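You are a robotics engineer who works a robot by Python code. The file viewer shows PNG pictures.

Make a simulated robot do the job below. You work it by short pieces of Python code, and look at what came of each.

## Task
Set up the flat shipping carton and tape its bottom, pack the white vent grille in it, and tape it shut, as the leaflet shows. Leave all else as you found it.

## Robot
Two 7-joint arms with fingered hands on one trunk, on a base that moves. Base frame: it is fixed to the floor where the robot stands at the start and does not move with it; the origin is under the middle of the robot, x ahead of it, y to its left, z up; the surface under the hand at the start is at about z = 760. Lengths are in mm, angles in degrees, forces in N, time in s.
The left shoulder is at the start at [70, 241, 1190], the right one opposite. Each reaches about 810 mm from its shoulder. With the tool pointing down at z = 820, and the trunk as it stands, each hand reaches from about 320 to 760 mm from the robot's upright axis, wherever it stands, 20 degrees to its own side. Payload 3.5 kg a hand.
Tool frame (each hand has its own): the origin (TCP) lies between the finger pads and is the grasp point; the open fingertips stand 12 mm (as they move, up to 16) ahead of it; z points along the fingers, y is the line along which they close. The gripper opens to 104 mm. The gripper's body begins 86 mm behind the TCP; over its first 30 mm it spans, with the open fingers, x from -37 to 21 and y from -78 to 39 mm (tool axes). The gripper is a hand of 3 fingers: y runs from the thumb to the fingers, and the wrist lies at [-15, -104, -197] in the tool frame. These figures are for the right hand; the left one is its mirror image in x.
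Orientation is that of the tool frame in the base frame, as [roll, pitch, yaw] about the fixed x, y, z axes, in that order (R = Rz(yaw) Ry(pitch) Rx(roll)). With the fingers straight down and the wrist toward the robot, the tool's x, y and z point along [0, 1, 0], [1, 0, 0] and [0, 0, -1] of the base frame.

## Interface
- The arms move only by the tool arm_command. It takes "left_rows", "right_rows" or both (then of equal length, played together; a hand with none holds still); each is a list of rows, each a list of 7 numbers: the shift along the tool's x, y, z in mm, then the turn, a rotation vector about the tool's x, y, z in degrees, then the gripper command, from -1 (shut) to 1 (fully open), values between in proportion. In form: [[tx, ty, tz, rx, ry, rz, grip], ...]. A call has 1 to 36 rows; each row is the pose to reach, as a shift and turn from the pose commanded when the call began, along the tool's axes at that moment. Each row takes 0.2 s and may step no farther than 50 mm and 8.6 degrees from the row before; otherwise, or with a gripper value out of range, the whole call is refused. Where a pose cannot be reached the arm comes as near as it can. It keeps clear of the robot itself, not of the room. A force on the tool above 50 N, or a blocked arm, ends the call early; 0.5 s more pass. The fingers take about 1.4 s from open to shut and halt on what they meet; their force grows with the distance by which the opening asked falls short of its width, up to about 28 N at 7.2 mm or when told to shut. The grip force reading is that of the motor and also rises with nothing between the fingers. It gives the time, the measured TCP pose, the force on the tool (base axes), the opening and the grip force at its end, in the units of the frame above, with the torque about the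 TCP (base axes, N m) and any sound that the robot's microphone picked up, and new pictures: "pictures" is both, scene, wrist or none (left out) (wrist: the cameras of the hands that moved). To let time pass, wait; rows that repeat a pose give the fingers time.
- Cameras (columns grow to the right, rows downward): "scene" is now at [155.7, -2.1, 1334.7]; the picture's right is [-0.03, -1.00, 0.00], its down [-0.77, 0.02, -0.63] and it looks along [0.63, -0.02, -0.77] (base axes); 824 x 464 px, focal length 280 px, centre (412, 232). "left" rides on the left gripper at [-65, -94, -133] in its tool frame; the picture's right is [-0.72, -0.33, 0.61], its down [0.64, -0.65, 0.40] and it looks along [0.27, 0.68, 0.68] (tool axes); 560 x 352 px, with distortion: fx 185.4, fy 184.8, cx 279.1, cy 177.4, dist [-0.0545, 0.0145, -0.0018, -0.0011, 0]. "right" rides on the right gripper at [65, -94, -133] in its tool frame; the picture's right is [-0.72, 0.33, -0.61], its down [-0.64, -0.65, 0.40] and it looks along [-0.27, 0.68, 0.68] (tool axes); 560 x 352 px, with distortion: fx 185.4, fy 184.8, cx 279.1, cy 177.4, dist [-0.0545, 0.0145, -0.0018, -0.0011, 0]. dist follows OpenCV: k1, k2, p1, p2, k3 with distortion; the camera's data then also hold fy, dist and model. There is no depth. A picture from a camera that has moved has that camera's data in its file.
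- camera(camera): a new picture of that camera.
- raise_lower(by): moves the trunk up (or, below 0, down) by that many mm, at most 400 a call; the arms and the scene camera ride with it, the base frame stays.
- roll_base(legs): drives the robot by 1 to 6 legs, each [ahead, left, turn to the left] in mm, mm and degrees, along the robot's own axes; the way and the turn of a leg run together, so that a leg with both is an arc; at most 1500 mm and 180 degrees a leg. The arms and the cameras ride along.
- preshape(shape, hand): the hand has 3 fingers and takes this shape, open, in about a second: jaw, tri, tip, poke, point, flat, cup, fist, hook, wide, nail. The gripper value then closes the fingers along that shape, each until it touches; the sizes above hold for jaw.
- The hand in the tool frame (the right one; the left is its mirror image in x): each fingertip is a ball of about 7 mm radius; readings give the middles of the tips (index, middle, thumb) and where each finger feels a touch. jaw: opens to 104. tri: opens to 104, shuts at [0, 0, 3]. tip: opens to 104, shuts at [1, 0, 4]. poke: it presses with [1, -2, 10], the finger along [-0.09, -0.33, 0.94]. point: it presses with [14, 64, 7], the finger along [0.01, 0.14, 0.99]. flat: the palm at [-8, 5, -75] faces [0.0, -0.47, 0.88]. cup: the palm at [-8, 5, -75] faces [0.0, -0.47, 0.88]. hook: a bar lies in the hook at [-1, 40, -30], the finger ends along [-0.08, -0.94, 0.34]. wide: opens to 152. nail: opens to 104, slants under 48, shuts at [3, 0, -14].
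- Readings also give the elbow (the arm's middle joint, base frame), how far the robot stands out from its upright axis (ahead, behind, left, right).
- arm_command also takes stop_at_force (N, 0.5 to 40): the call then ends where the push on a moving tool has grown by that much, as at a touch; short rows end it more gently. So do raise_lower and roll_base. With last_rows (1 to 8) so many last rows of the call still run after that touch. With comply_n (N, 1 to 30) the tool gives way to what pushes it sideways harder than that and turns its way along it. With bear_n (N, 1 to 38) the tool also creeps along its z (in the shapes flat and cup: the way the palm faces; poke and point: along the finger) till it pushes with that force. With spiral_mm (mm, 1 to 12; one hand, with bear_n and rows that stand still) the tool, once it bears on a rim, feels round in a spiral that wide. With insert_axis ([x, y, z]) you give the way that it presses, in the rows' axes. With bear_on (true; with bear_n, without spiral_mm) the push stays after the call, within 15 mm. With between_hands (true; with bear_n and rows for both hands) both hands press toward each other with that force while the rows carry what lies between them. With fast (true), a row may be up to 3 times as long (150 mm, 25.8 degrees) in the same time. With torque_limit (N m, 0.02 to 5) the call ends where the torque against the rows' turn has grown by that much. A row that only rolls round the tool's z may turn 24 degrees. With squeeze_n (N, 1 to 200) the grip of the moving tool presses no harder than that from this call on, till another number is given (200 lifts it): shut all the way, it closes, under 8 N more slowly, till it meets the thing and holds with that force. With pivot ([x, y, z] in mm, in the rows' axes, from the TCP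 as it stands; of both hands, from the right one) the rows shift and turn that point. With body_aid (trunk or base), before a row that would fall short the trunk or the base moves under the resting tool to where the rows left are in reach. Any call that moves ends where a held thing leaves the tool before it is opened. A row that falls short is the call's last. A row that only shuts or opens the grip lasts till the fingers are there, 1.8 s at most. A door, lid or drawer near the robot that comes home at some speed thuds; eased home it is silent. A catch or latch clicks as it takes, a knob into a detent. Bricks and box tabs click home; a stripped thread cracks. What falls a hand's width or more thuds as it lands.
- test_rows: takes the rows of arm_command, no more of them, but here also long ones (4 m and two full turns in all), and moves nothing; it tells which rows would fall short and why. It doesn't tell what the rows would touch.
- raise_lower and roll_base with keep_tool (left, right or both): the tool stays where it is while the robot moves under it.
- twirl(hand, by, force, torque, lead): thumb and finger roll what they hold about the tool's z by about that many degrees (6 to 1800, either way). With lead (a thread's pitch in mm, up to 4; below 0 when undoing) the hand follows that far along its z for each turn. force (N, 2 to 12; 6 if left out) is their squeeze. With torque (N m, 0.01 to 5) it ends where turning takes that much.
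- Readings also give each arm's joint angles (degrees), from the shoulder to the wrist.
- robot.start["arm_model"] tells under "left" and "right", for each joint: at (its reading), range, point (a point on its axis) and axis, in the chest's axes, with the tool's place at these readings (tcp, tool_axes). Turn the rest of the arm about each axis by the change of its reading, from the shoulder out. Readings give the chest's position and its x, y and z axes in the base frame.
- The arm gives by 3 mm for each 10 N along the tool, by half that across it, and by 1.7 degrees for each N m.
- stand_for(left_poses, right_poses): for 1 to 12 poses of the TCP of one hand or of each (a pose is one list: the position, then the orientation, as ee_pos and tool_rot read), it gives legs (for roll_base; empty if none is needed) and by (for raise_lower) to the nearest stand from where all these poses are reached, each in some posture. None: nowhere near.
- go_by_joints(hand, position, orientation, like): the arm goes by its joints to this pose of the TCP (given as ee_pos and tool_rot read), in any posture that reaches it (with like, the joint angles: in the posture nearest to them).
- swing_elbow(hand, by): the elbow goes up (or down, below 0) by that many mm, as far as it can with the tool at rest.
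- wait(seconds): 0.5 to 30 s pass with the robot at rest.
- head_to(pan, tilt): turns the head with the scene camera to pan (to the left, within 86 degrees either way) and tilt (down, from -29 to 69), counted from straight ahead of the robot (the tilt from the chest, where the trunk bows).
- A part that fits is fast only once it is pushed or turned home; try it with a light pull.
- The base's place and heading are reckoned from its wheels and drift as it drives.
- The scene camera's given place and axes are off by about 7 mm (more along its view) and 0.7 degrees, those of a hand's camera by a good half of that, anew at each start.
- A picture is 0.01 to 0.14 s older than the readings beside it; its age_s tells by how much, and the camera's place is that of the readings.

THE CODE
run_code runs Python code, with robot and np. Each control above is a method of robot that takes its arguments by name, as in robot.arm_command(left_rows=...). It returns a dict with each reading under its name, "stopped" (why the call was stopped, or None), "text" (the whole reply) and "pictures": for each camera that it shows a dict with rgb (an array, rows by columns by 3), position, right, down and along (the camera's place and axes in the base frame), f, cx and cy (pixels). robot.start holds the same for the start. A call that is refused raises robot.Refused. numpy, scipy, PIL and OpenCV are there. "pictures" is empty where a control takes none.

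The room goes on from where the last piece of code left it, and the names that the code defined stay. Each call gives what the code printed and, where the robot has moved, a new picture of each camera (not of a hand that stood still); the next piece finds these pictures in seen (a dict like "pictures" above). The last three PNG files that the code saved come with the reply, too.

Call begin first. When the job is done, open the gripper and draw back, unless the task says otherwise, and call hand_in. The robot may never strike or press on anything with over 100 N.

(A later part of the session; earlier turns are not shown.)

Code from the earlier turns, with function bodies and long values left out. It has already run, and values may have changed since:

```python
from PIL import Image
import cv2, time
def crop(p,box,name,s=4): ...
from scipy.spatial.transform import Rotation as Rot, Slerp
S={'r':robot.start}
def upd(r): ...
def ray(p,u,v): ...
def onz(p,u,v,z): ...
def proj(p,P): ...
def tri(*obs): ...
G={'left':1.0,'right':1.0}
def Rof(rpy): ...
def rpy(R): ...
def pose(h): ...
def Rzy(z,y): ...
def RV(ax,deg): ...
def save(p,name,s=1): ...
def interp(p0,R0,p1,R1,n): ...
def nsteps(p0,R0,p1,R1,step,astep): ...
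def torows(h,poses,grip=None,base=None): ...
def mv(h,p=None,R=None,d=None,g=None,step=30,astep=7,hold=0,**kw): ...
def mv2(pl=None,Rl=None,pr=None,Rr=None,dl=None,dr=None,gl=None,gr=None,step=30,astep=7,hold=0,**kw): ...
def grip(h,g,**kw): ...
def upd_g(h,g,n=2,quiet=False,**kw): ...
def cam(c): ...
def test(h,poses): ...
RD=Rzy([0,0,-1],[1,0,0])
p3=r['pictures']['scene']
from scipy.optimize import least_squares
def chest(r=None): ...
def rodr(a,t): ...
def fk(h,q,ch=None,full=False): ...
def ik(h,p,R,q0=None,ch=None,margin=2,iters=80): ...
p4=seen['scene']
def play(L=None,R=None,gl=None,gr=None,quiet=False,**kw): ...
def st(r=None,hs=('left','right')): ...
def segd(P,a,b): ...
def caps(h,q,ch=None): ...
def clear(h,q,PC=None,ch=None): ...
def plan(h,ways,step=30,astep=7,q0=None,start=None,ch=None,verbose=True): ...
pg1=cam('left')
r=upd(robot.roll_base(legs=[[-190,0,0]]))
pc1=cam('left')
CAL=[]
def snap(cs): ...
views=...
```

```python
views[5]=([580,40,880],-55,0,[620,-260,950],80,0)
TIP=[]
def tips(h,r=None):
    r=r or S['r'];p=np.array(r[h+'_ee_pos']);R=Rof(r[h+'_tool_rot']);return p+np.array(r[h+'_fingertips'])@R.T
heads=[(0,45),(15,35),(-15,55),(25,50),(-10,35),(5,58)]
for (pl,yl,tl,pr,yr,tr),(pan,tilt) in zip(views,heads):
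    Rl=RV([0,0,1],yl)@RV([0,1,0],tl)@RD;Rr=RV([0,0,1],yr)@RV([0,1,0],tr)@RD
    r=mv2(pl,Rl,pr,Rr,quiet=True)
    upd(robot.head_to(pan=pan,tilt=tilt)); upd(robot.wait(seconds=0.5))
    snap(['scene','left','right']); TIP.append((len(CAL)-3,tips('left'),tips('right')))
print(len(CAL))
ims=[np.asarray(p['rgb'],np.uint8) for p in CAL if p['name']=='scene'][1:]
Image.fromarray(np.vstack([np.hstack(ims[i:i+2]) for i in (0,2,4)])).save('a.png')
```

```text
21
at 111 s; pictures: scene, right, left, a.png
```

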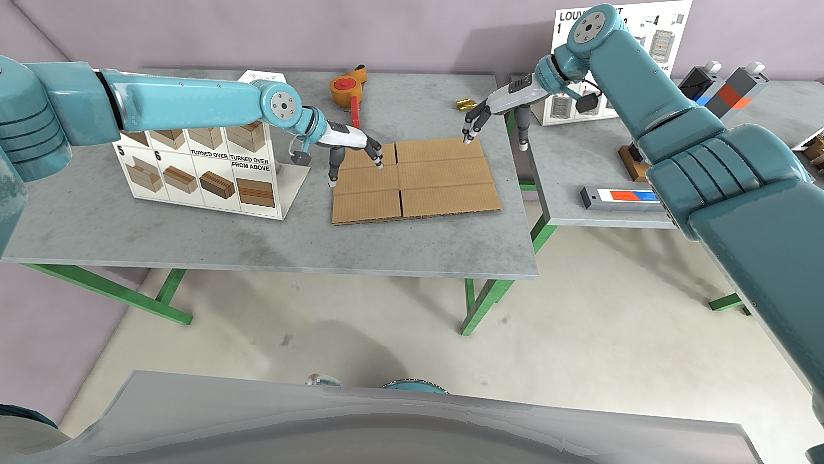

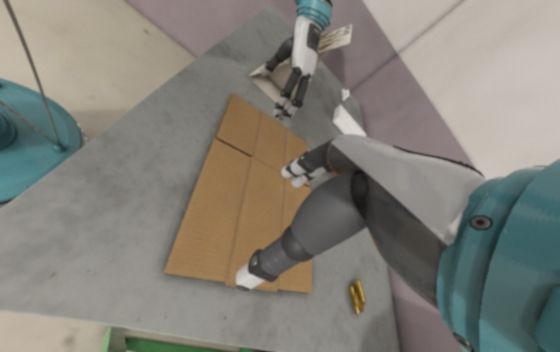

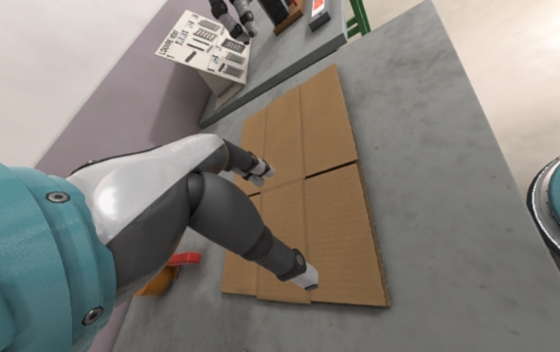

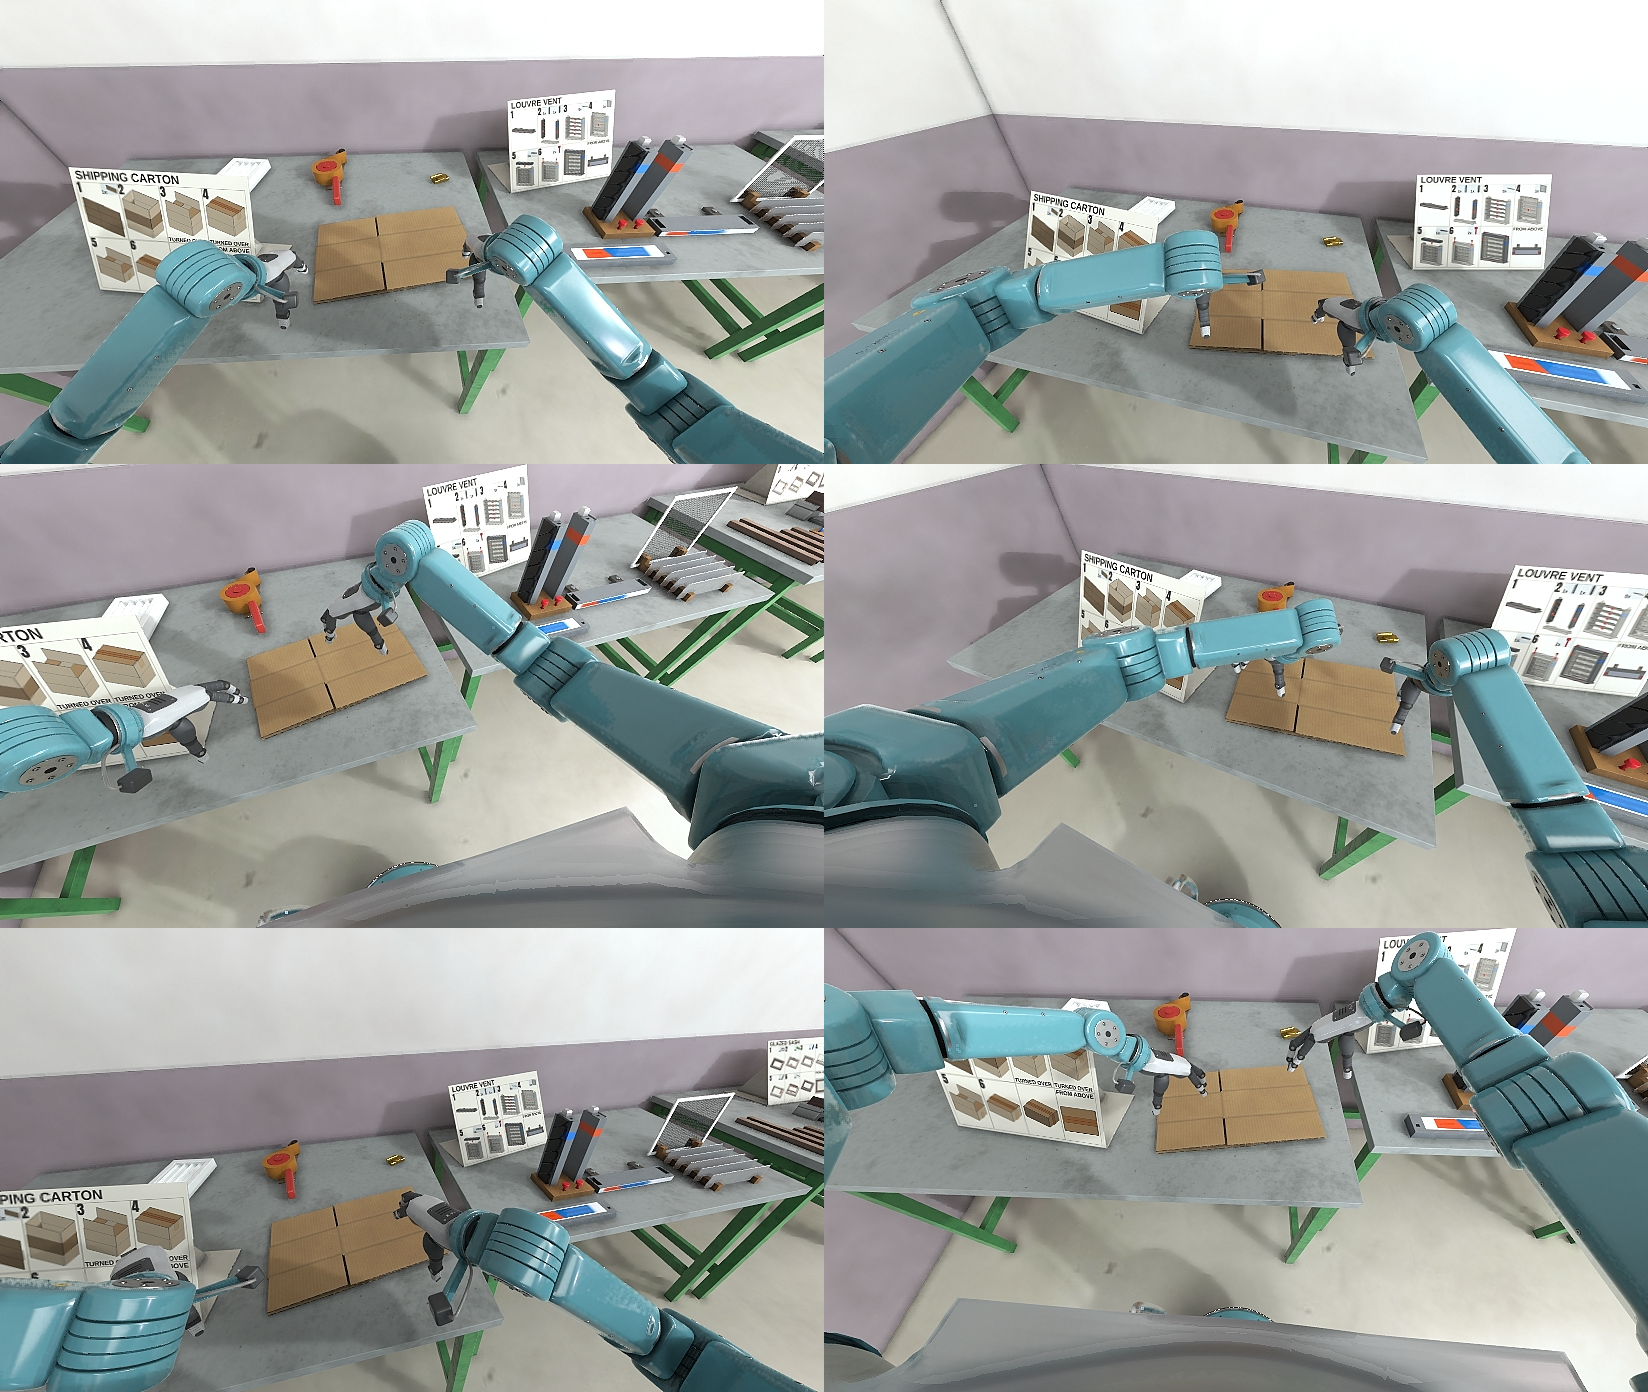

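```python
def topview(p,z,x0=400,x1=950,y0=-420,y1=230,s=1.0):
    xs=np.arange(x1,x0,-1/s);ys=np.arange(y1,y0,-1/s)
    X,Y=np.meshgrid(xs,ys,indexing='ij');P=np.stack([X.ravel(),Y.ravel(),np.full(X.size,z)],1)
    uv=proj(p,P).astype(np.float32);bad=((P-p['position'])@p['along'])<0.35*np.linalg.norm(P-p['position'],axis=1);uv[bad]=-10
    return cv2.remap(np.asarray(p['rgb'],np.uint8),uv[:,0].reshape(X.shape),uv[:,1].reshape(X.shape),cv2.INTER_CUBIC)
TV=[topview(p,770) for p in CAL]
Image.fromarray(np.vstack([np.hstack([cv2.resize(t,None,fx=.45,fy=.45,interpolation=cv2.INTER_AREA) for t in TV[c::3][:6]]) for c in range(3)])).save('a.png')
Image.fromarray(cv2.resize(TV[0],None,fx=2,fy=2)).save('b.png')
```

```text
at 111 s; pictures: a.png, b.png
```

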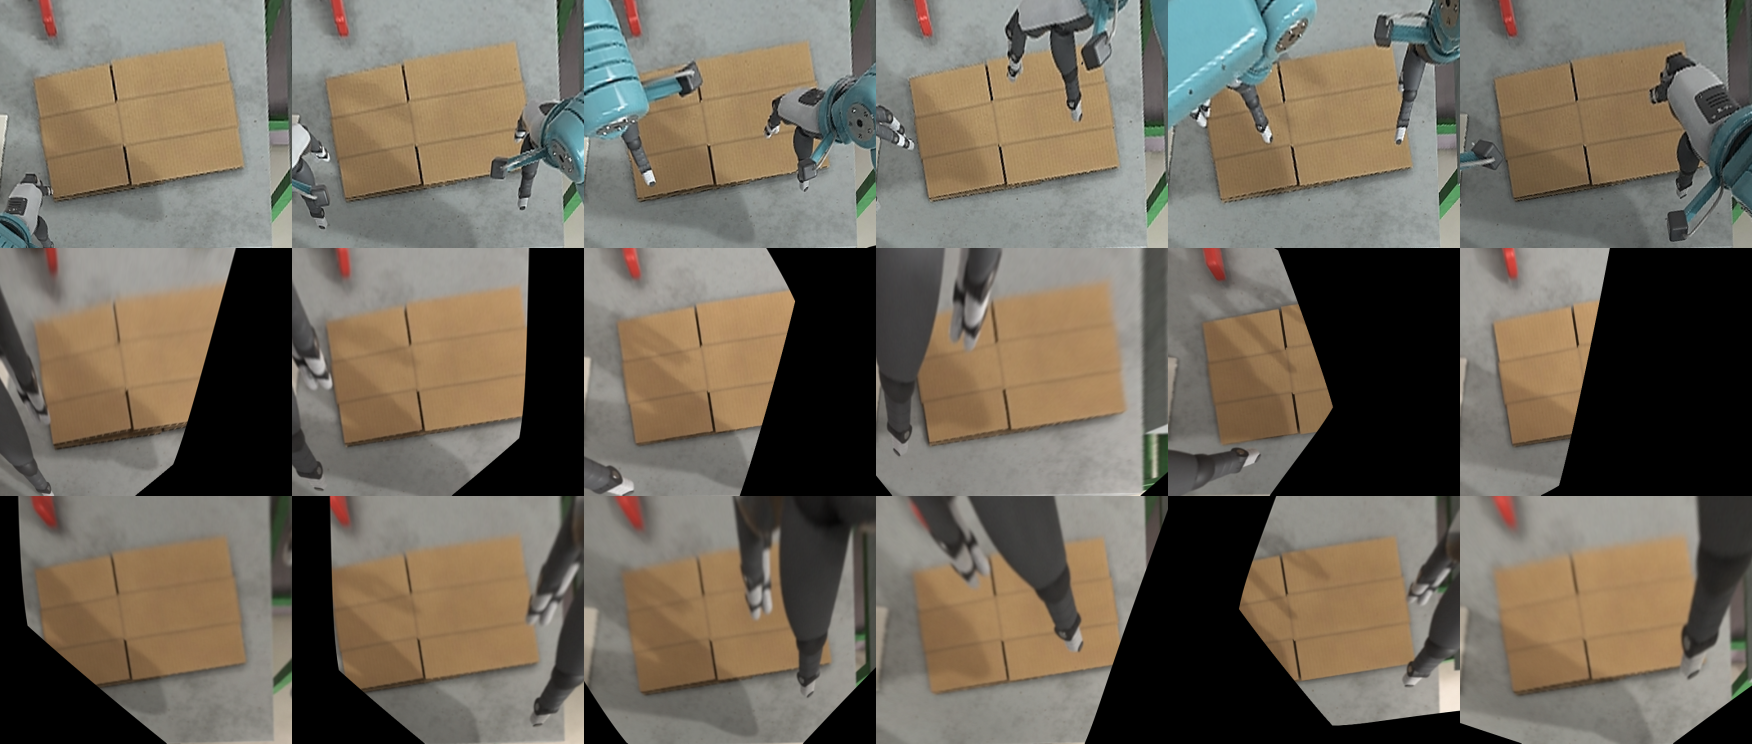

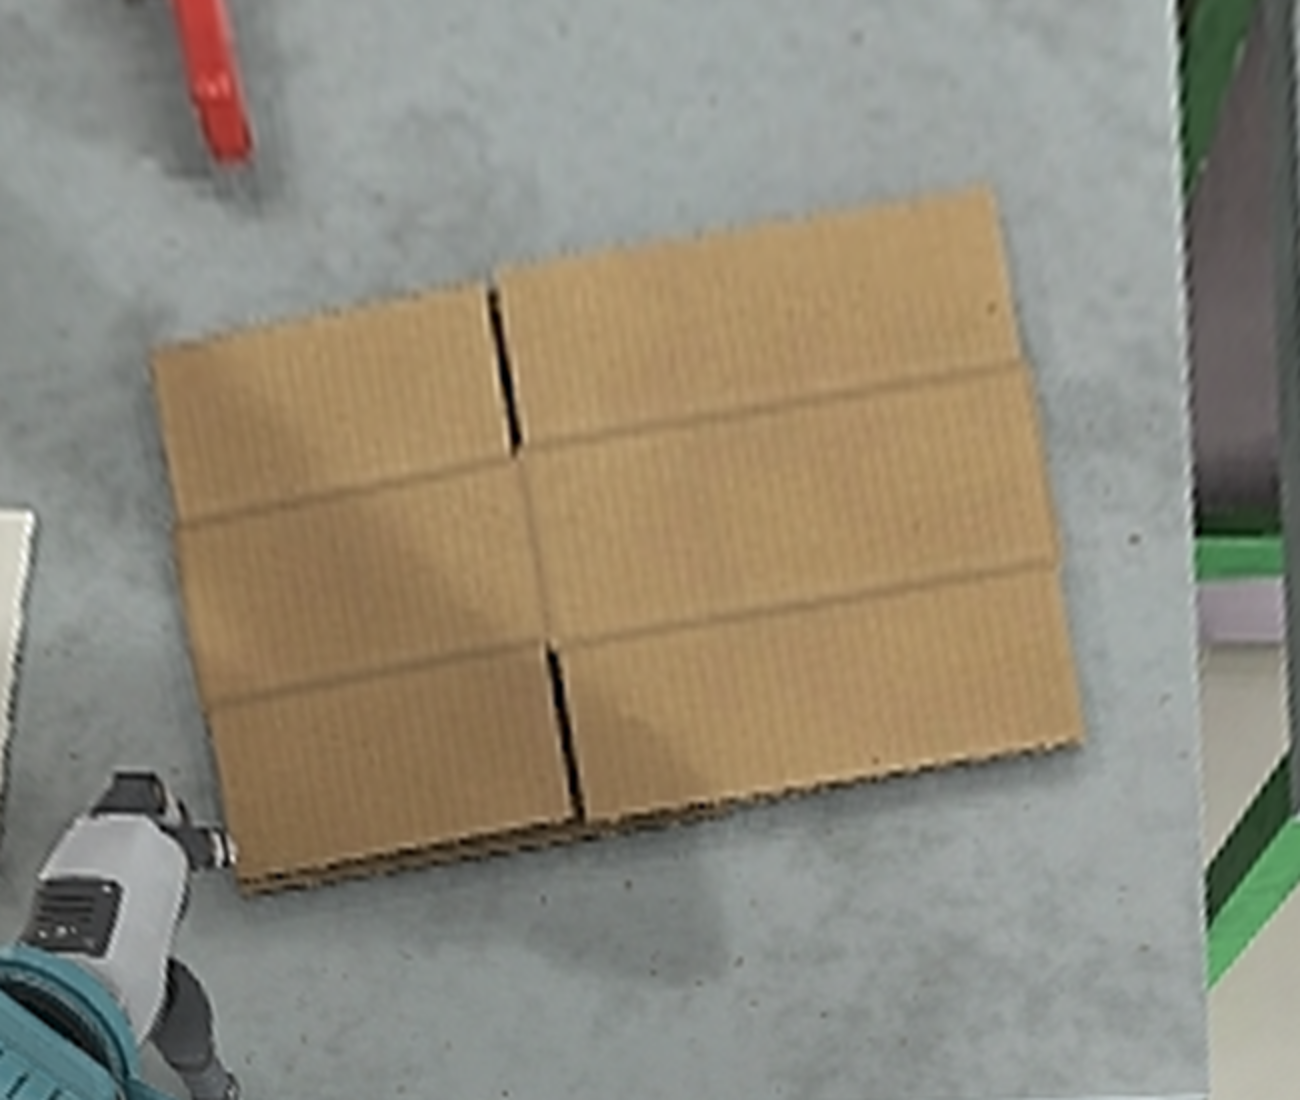

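```python
feats=dict(fl=(152,352),fr=(992,183),nr=(1084,738),nl=(240,880),s1=(492,285),s2=(517,455),s3=(551,645),s4=(580,820))
def fim(t,n):
    t=cv2.GaussianBlur(t,(0,0),1.3).astype(np.float32)
    if n in('s2','s3','s1','s4'): return np.log(t[...,0]+10)
    return (t[...,0]-t[...,2])/(t.sum(2)+1)
OBS=[];names=list(feats)
for j,n in enumerate(names):
    u,v=[int(round(a/2)) for a in feats[n]];w=16
    T=fim(TV[0],n)[v-w:v+w+1,u-w:u+w+1]
    if n=='nl': T=fim(TV[3],n)[v-w:v+w+1,u-w:u+w+1]
    for i,t in enumerate(TV):
        W=w+20;sub=t[v-W:v+W+1,u-W:u+W+1]
        if (sub.sum(2)==0).mean()>0.02: continue
        m=cv2.matchTemplate(fim(t,n)[v-W:v+W+1,u-W:u+W+1],T,cv2.TM_CCOEFF_NORMED);_,mx,_,loc=cv2.minMaxLoc(m)
        if mx<(0.8 if n[0]=='s' else 0.93) or min(loc)==0 or max(loc)==40: continue
        P=np.array([950-(v+loc[1]-20),230-(u+loc[0]-20),770.]);OBS.append((i,j,proj(CAL[i],P)[0]))
print(len(OBS))
def corr(p,x):
    C=np.stack([p['right'],p['down'],p['along']],1);C2=C@Rot.from_rotvec(np.radians(x[3:6])).as_matrix()
    q=dict(p);q['position']=np.array(p['position'])+C@x[:3];q['right'],q['down'],q['along']=C2.T;return q
ci={'scene':0,'left':1,'right':2}
X0=np.array([[950-feats[n][1]/2,230-feats[n][0]/2,772] for n in names],float)
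def res(x):
    X=x[18:].reshape(-1,3);cs=[corr(p,x[6*ci[p['name']]:6*ci[p['name']]+6]) for p in CAL]
    r=[(proj(cs[i],X[j])[0]-uv)/0.7 for i,j,uv in OBS]
    return np.r_[np.concatenate(r),x[:18]/np.array([5,5,7,.6,.6,.6]+[3,3,4,.35,.35,.35]*2)]
x0=np.r_[np.zeros(18),X0.ravel()];sol=least_squares(res,x0,loss='soft_l1')
print(np.abs(res(x0)[:-18]).mean()*.7,np.abs(sol.fun[:-18]).mean()*.7);print(sol.x[:18].reshape(3,6));
for n,X in zip(names,sol.x[18:].reshape(-1,3)): print(n,X)
CC={c:sol.x[6*i:6*i+6] for c,i in ci.items()}
tiles=[]
for i,tl,tr in TIP:
    pc=corr(CAL[i],CC['scene']);row=[]
    for T in (tl[2],tr[2],tl[0],tr[0]):
        uv=proj(pc,T)[0];u0=proj(CAL[i],T)[0];u,v=int(uv[0]),int(uv[1])
        im=np.zeros((240,240,3),np.uint8)
        if 15<u<808 and 15<v<448:
            im=cv2.resize(np.asarray(CAL[i]['rgb'],np.uint8)[v-15:v+15,u-15:u+15],None,fx=8,fy=8,interpolation=cv2.INTER_CUBIC)
            rr=int(7*280/((T-pc['position'])@pc['along'])*8)
            cv2.circle(im,(int((uv[0]-u+15.5)*8),int((uv[1]-v+15.5)*8)),rr,(0,255,0),1);cv2.circle(im,(int((u0[0]-u+15.5)*8),int((u0[1]-v+15.5)*8)),rr,(255,0,0),1)
        row.append(im)
    tiles.append(np.vstack(row))
Image.fromarray(np.hstack(tiles)).save('a.png')
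```

```text
125
1.5770614971804147 0.28199711697046626
[[ 2.28 -0.61 -3.47  0.24  0.28  0.28]
 [ 1.64 -1.94 -1.87 -0.39  0.21 -0.11]
 [-0.82 -1.46 -1.32 -0.11  0.3  -0.44]]
fl [786.23 152.07 766.49]
fr [ 862.14 -274.97  771.97]
nr [ 582.68 -319.19  771.12]
nl [518.83 109.83 763.35]
s1 [812.74 -22.5  771.56]
s2 [725.31 -34.31 771.82]
s3 [631.35 -51.15 771.82]
s4 [541.77 -64.91 772.71]
at 111 s; pictures: a.png
```

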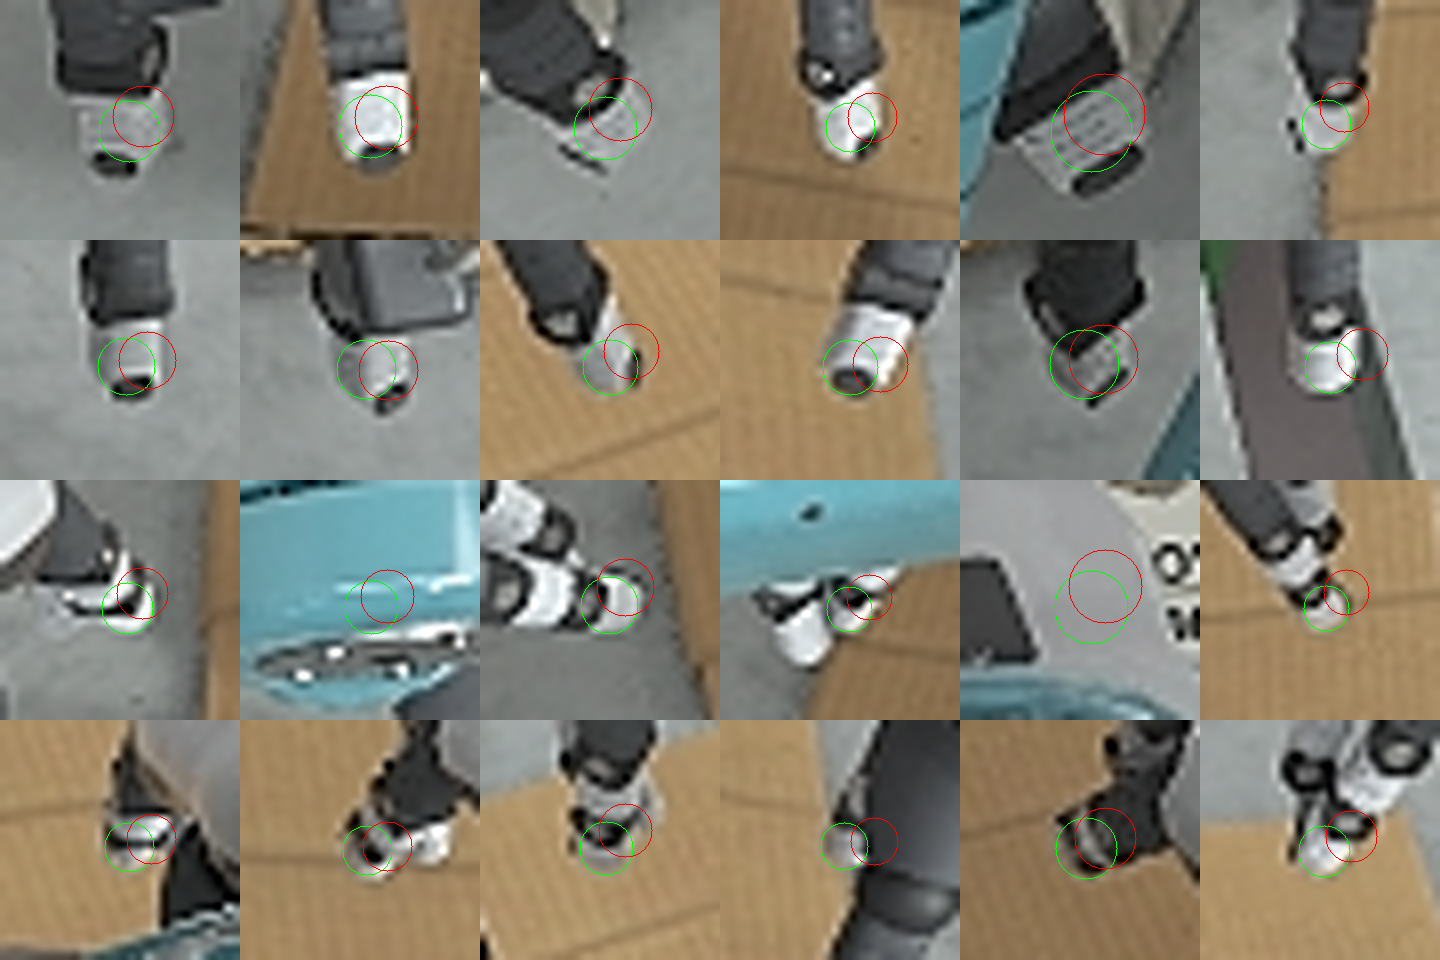

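```python
def cam(c):
    r=robot.camera(camera=c); return corr(r['pictures'][c],CC[c])
def sn(c): return corr(seen[c],CC[c])
HOME=corr(CAL[0],CC['scene'])
upd(robot.head_to(pan=0,tilt=48))
r=mv2([520,60,980],RV([0,0,1],-80)@RD,[560,-260,980],RV([0,0,1],80)@RD)
for h in ('left','right'):
    r=upd(robot.preshape(shape='flat',hand=h)); print(r[h+'_fingertips'],r[h+'_gripper_width'])
p=cam('scene'); crop(p,(150,60,700,330),'a.png',3)
```

```text
L [520.0, 61.2, 982.2] [179.8, -0.1, 9.7] F [-0.2, 0.1, 0.1] T [0.0, 0.03, 0.04] w 103.7 gf 0.1 q [102, 48, -102, 88, 122, -54, -50]
R [560.8, -259.9, 981.6] [180.0, 0.0, 170.0] F [0.3, -0.3, 0.6] T [-0.03, -0.02, 0.0] w 103.6 gf 0.0 q [70, 25, -44, 71, 82, -86, -48]
[[-11.3, 93.6, -20.9], [11.2, 101.0, -14.3], [-47.3, 51.6, -45.2]] 0.0
[[10.4, 90.5, -18.1], [-11.9, 100.5, -15.2], [46.8, 51.4, -43.9]] 0.0
at 115 s; pictures: scene, right, left, a.png
```

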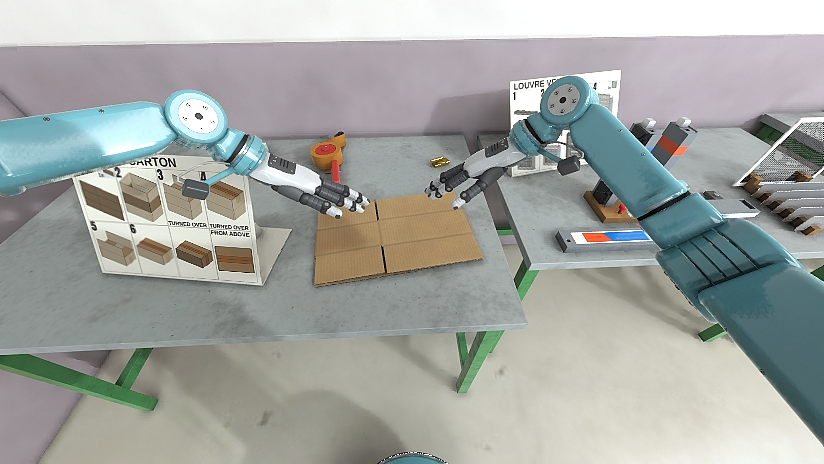

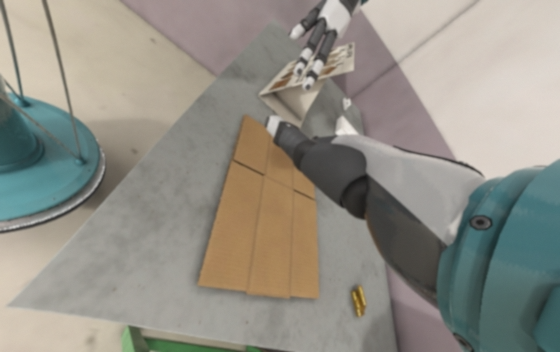

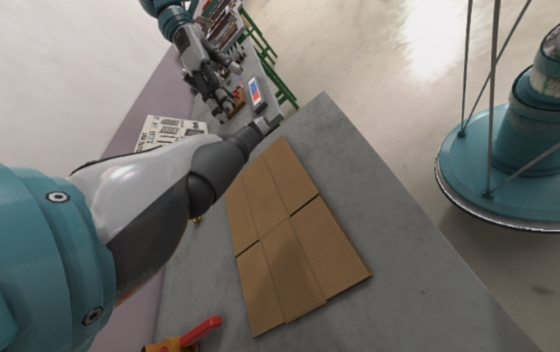

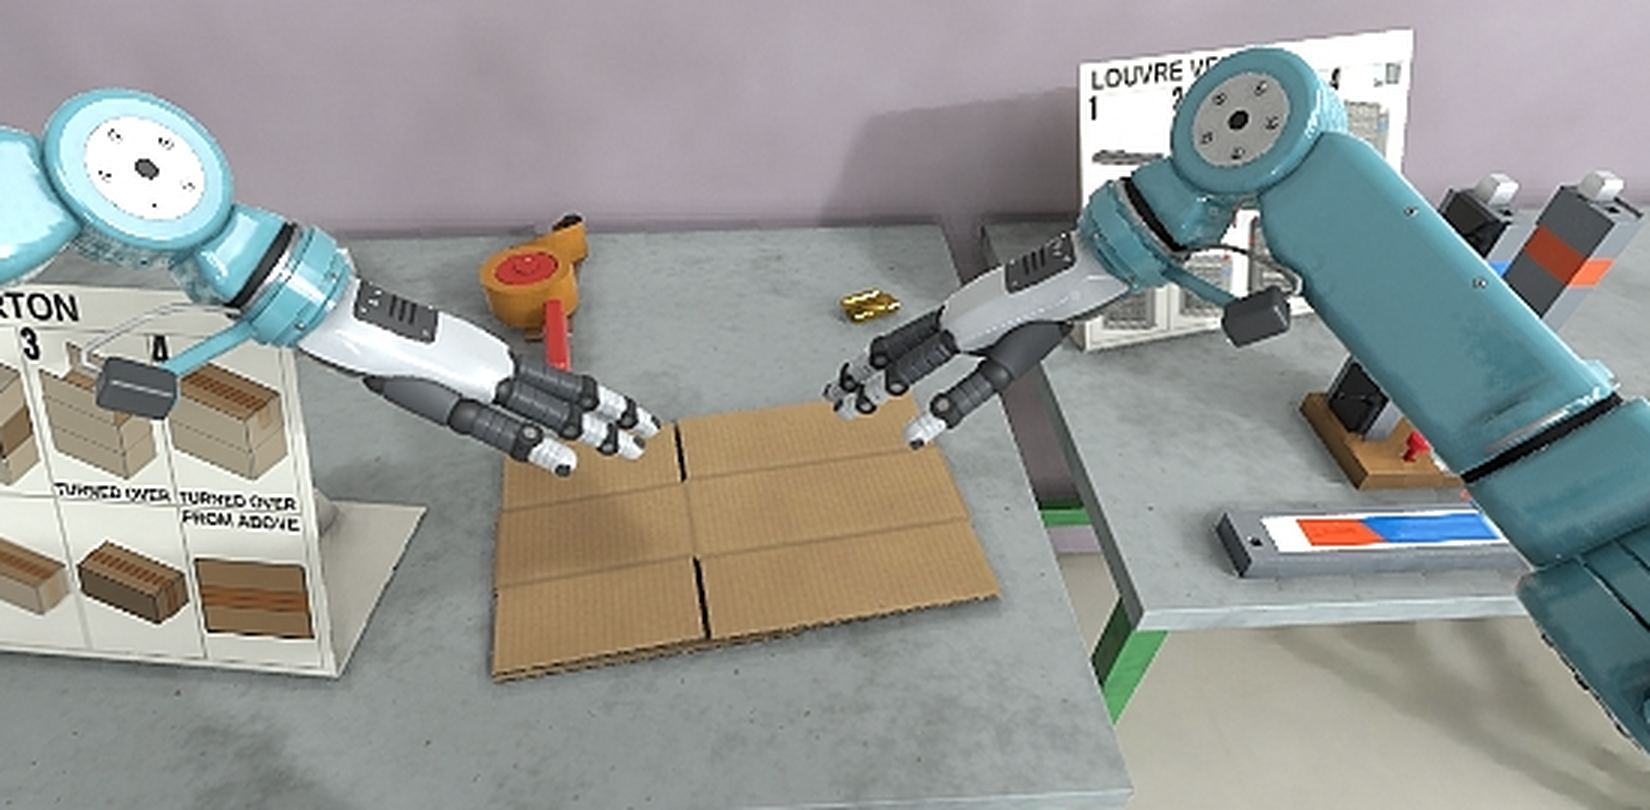

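```python
upd(robot.preshape(shape='jaw',hand='left'));G['left']=1.0
mv2([500,120,900],RD,[500,-380,980],RV([0,0,1],30)@RD,quiet=True)
mv('left',[470,150,790],RV([0,0,1],-60)@RD)
r=mv('left',d=[0,0,-30],step=3,stop_at_force=3)
print(tips('left'))
r=upd(robot.wait(seconds=0.6)); st(r,['left']);print(tips('left'))
mv('left',d=[0,0,40])
```

```text
L [469.7, 150.8, 790.2] [-179.8, -0.1, 29.7] F [0.1, 0.5, -1.0] T [0.03, 0.01, 0.01] w 95.4 gf 0.0 q [86, 58, -117, 92, 115, -22, -49]
OFF left [ 3.6 -1.5 14.8] 0.3
STOPPED: stopped in row 7 (left hand): the force on the tool changed by as much as was asked; the commanded pose now lies on the row's line, as far along as the tool got
L [473.3, 149.3, 775.0] [-180.0, -0.3, 29.8] F [0.8, 0.3, 1.4] T [-0.09, -0.1, 0.0] w 95.1 gf 0.0 q [82, 57, -115, 89, 117, -22, -52]
   left_touch : [None, [14.4, 62.4, 10.0], None]
   stopped in row 7 (left hand) : the force on the tool changed by as much as was asked; the commanded pose now lies on the row's line, as far along as the tool got
[[497.6   95.23 772.77]
 [512.51 103.42 771.16]
 [443.19 201.08 773.4 ]]
L [473.3, 149.3, 775.1] [-179.9, -0.3, 29.8] F [-0.2, 1.2, 1.5] T [-0.06, -0.06, 0.02] w 95.1 gf 0.1 q [82, 57, -115, 89, 117, -22, -52]
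   left_mean force : [-0.06, -0.01, 1.25]
   left_touch : [None, [14.3, 62.1, 9.8], None]
   right_mean force : [-0.16, -0.05, -0.1]
[[497.6   95.23 772.77]
 [512.5  103.42 771.16]
 [443.19 201.09 773.6 ]]
L [473.3, 149.8, 815.3] [-180.0, -0.2, 29.8] F [0.6, 0.1, 0.7] T [-0.01, 0.0, 0.02] w 95.5 gf 0.0 q [88, 60, -116, 94, 112, -25, -46]
at 127 s; pictures: scene, right, left
```

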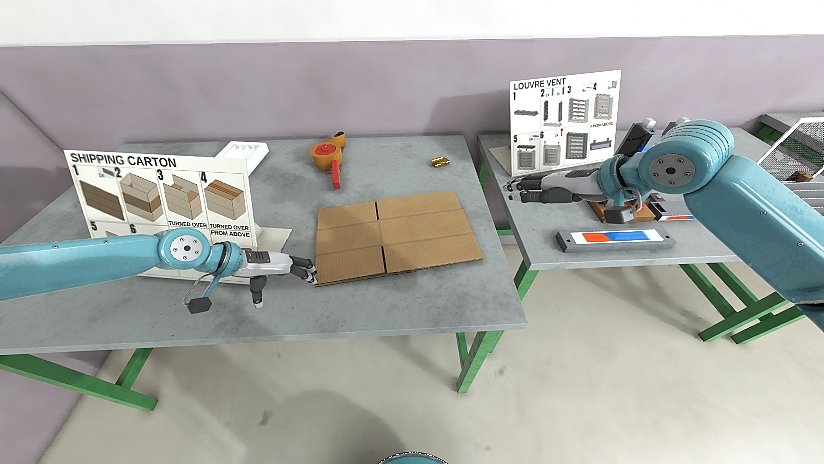

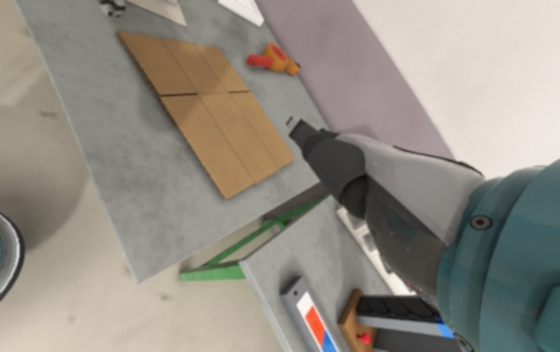

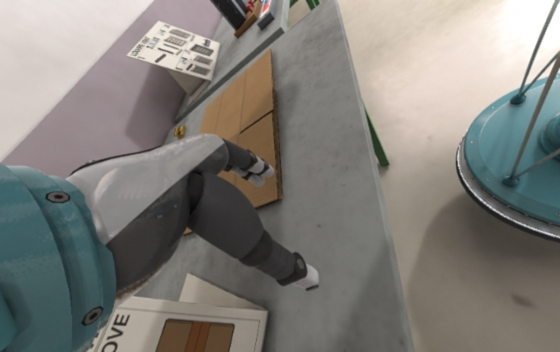

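```python
R9=RV([0,0,1],9.3)@RD
x=plan('left',[([520,80,830],R9),([657,98,800],R9)])
play(L=x)
print(clear('left',S['r']['left_joint angles']))
r=mv('left',d=[0,0,-30],step=3,stop_at_force=3)
print(tips('left'))
```

```text
[520.  80. 830.] q [  78.   44. -100.  105.   30.  -68.   91.] err 0.1 leaflet (91, 'thumb')
  [657.  98. 800.] q [ 78.  26. -99.  60.  46. -46.  68.] err 0.1 leaflet (79, 'wr')
L [654.6, 99.6, 798.9] [-180.0, -0.3, 99.3] F [0.2, 0.6, 0.3] T [0.01, -0.01, 0.02] w 95.5 gf 0.1 q [76, 27, -95, 61, 44, -48, 67]
(77, 'wr')
OFF left [ 2.4 -1.3 11.4] 0.1
STOPPED: stopped in row 9 (left hand): the force on the tool changed by as much as was asked; the commanded pose now lies on the row's line, as far along as the tool got
L [657.0, 98.3, 780.3] [179.9, -0.4, 99.3] F [0.9, 0.3, 1.3] T [0.01, -0.11, 0.04] w 95.3 gf 0.0 q [74, 24, -95, 56, 43, -45, 66]
   left_touch : [None, [7.2, 61.7, 11.0], None]
   stopped in row 9 (left hand) : the force on the tool changed by as much as was asked; the commanded pose now lies on the row's line, as far along as the tool got
[[716.16 102.13 778.16]
 [714.6  119.11 775.88]
 [597.95  88.24 778.59]]
at 136 s; pictures: scene, left
```

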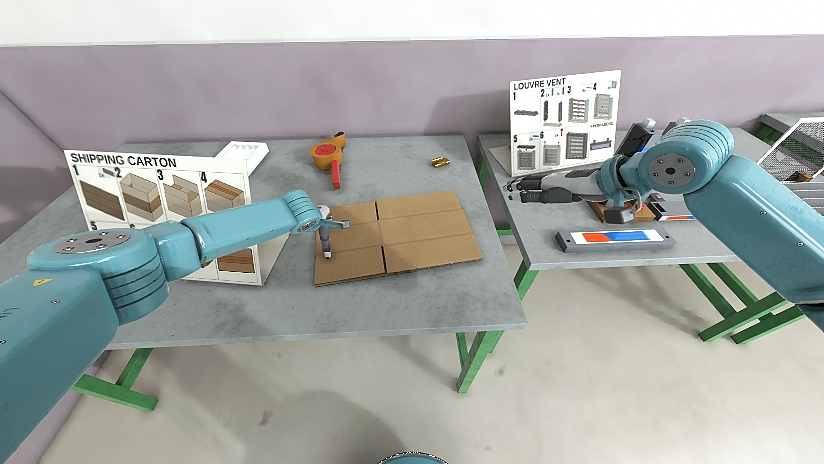

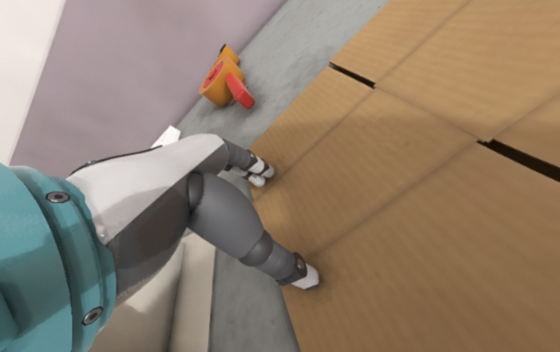

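```python
p,R=pose('left')
r=mv('left',R=RV([0,1,0],-1.5)@R,hold=3,bear_n=5)
print(tips('left'))
r=mv('left',d=[-35,-40,0],step=8,bear_n=5)
p=cam('scene'); Image.fromarray(np.hstack([topview(HOME,770),topview(p,770)])).save('a.png')
```

```text
L [656.3, 98.3, 778.2] [178.9, -0.2, 99.4] F [0.3, 0.2, 2.2] T [0.02, -0.06, 0.04] w 93.5 gf 0.1 q [73, 25, -95, 57, 40, -44, 69]
   left_mean force : [0.0, 0.46, 2.94]
   left_touch : [None, [7.1, 61.7, 11.2], [-0.9, -60.2, 7.6]]
   right_mean force : [-0.17, -0.06, 0.07]
[[715.49 102.22 777.11]
 [713.45 118.92 776.29]
 [597.31  88.14 775.45]]
L [622.4, 58.8, 779.0] [178.8, 0.3, 99.4] F [1.3, 1.7, 4.9] T [-0.02, 0.16, -0.08] w 90.2 gf 0.0 q [72, 26, -94, 69, 33, -53, 78]
   left_touch : [None, [6.4, 60.6, 10.9], [-3.5, -60.3, 9.3]]
at 142 s; pictures: scene, left, a.png
```

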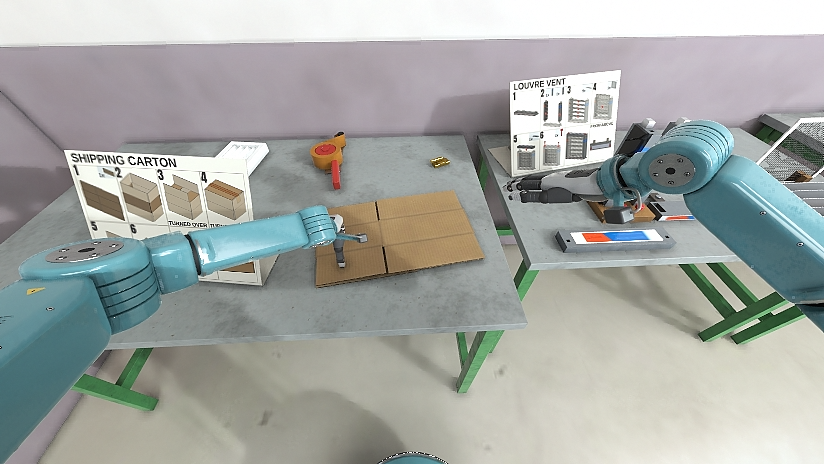

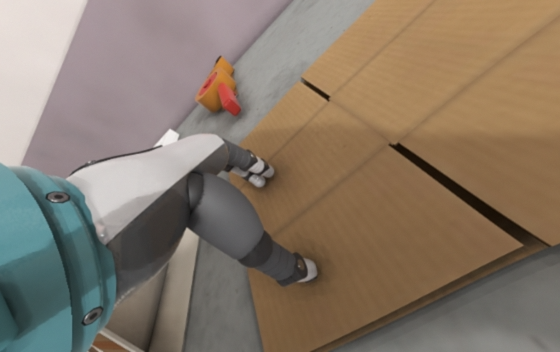

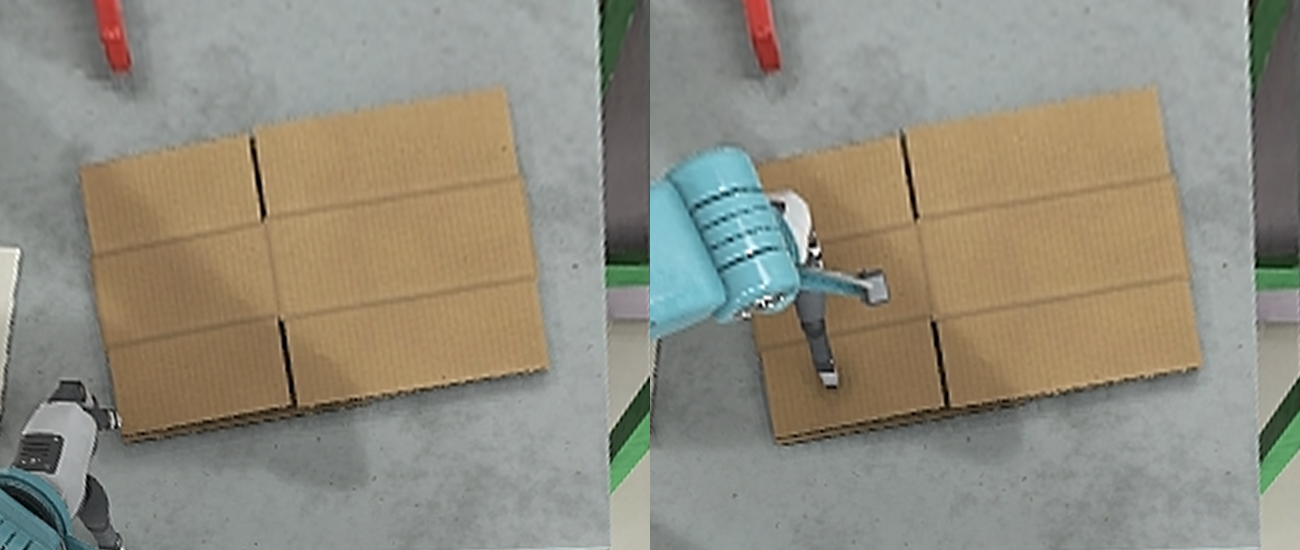

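```python
mv('left',d=[0,0,40],quiet=True)
eL=np.array([-0.161,0.987,0]);eH=np.array([0.987,0.161,0]);ez=np.array([0,0,1.])
P=np.array([652.5,131,0])+eL*22
Rp=RV([0,1,0],-0.7)@R9
x=plan('left',[(P+ez*815,Rp),(P+ez*785,Rp)])
play(L=x,quiet=True)
r=mv('left',d=[0,0,-20],step=3,stop_at_force=2)
print(tips('left'))
```

```text
[649. 153. 815.] q [ 76.  36. -92.  66.  44. -46.  63.] err 0.0 leaflet (29, 'wr')
  [649. 153. 785.] q [ 73.  33. -93.  61.  43. -43.  63.] err 0.0 leaflet (26, 'wr')
STOPPED: stopped in row 7 (left hand): the force on the tool changed by as much as was asked; the commanded pose now lies on the row's line, as far along as the tool got
L [651.3, 152.8, 771.3] [179.2, 0.1, 99.4] F [-0.5, -0.1, 1.2] T [-0.01, 0.0, 0.0] w 101.5 gf 0.0 q [71, 31, -92, 58, 42, -41, 63]
   left_touch : [None, [8.4, 61.5, 11.3], None]
   stopped in row 7 (left hand) : the force on the tool changed by as much as was asked; the commanded pose now lies on the row's line, as far along as the tool got
[[710.48 156.72 769.93]
 [707.53 173.46 768.4 ]
 [592.3  142.62 768.66]]
at 148 s; pictures: scene, left
```

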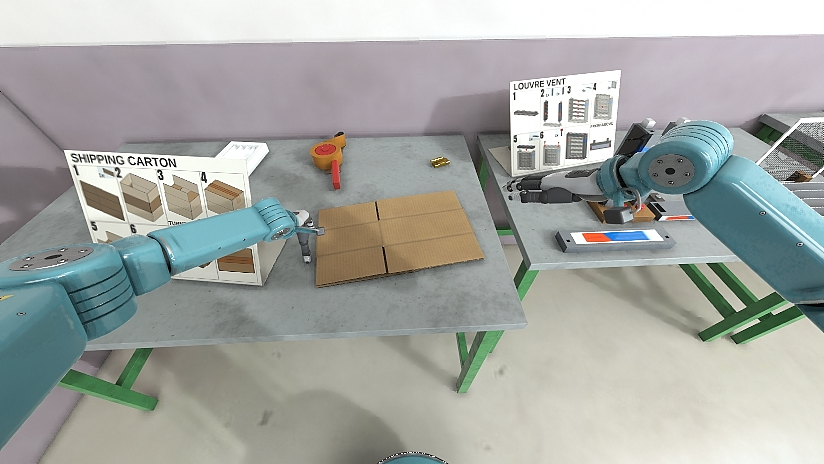

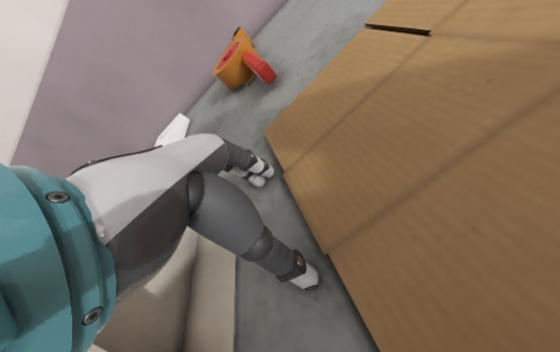

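```python
TZ=760.5
p,R=pose('left')
r=mv('left',[645,50,771.6],RV([0,0,1],-3.5)@R,step=6,stop_at_force=8)
print(tips('left'))
p=cam('scene'); Image.fromarray(topview(p,770,x0=380,y0=-480,y1=230,s=1.5)).save('a.png')
```

```text
L [644.4, 48.4, 770.8] [179.3, 0.0, 95.8] F [0.1, 0.7, 0.7] T [0.0, -0.01, 0.02] w 100.1 gf 0.0 q [71, 21, -92, 58, 37, -47, 69]
   left_touch : [[-12.9, 54.7, 4.3], None, None]
[[699.18  48.64 768.87]
 [701.81  65.49 767.82]
 [584.87  41.95 768.27]]
at 153 s; pictures: scene, left, a.png
```

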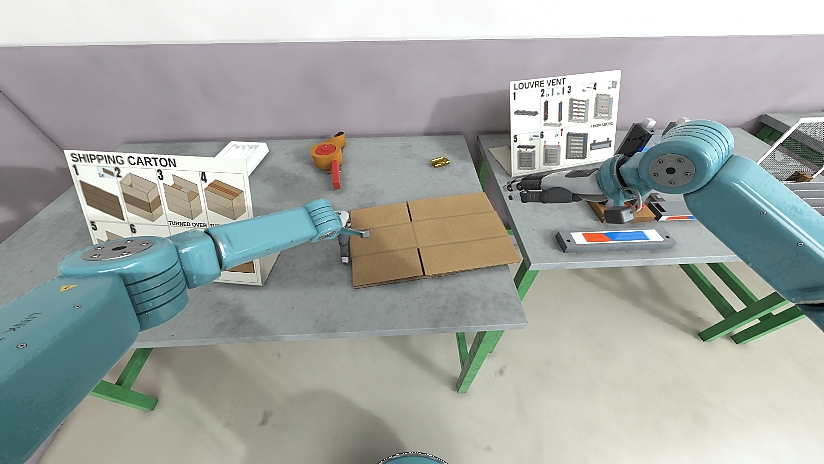

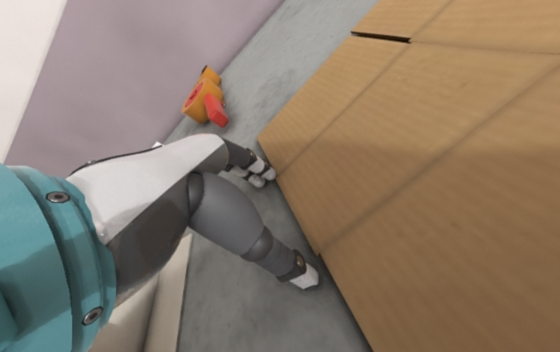

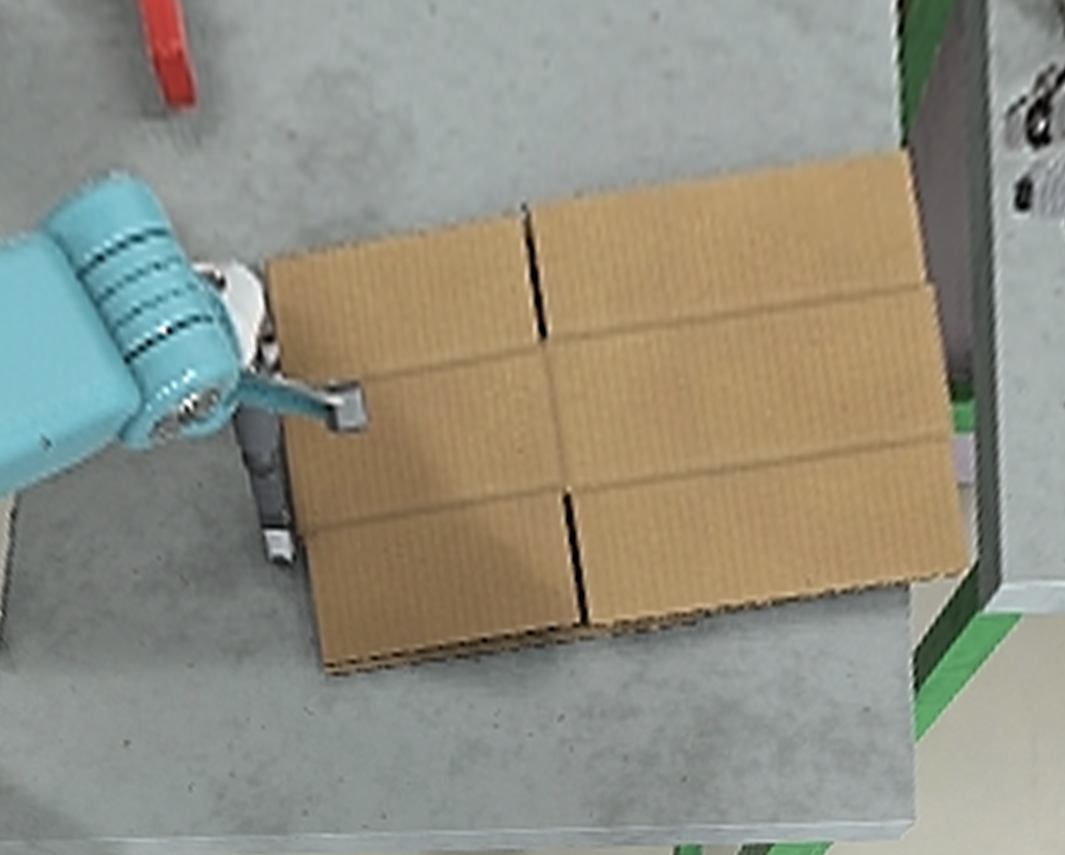

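```python
mv('left',d=[0,8,0],quiet=True)
mv('left',[600,-30,900],RV([0,0,1],-40)@RD,quiet=True)
r=upd(robot.roll_base(legs=[[165,-25,1]],stop_at_force=10)); print(r['robot x, y, heading'],r['chest position']); st()
p=cam('scene'); Image.fromarray(topview(p,770,x0=380,y0=-480,y1=230,s=1.5)).save('a.png')
Rq=RV([0,1,0],-12)@RV([0,0,1],-88)@RD
x=plan('left',[([850,-150,820],Rq),([850,-150,772],Rq),([720,-150,772],Rq)])
```

```text
[153.6, -142.8, -0.1] [199.8, -140.3, 1210.9]
L [758.9, -44.6, 899.2] [-179.8, 0.3, 51.1] F [0.7, 0.1, 0.0] T [0.0, 0.02, -0.03] w 103.3 gf 0.1 q [86, 30, -92, 79, 72, -44, 16]
R [667.0, -395.7, 976.7] [179.9, 0.2, 121.1] F [-0.1, 0.4, 0.8] T [0.03, 0.04, -0.02] w 0.0 gf 0.1 q [51, 54, -36, 111, 64, -74, 9]
  [ 850. -150.  820.] q [ 73.  -5. -70.  19.  98. -51. -86.] err 68.4 leaflet (99, 'fore')
  [ 850. -150.  772.] q [ 67.  -6. -67.  19.  95. -47. -89.] err 89.8 leaflet (99, 'fore')
  [ 720. -150.  772.] q [ 63.   9. -74.  51.  84. -45. -64.] err 89.8 leaflet (99, 'fore')
at 159 s; pictures: scene, right, left, a.png
```

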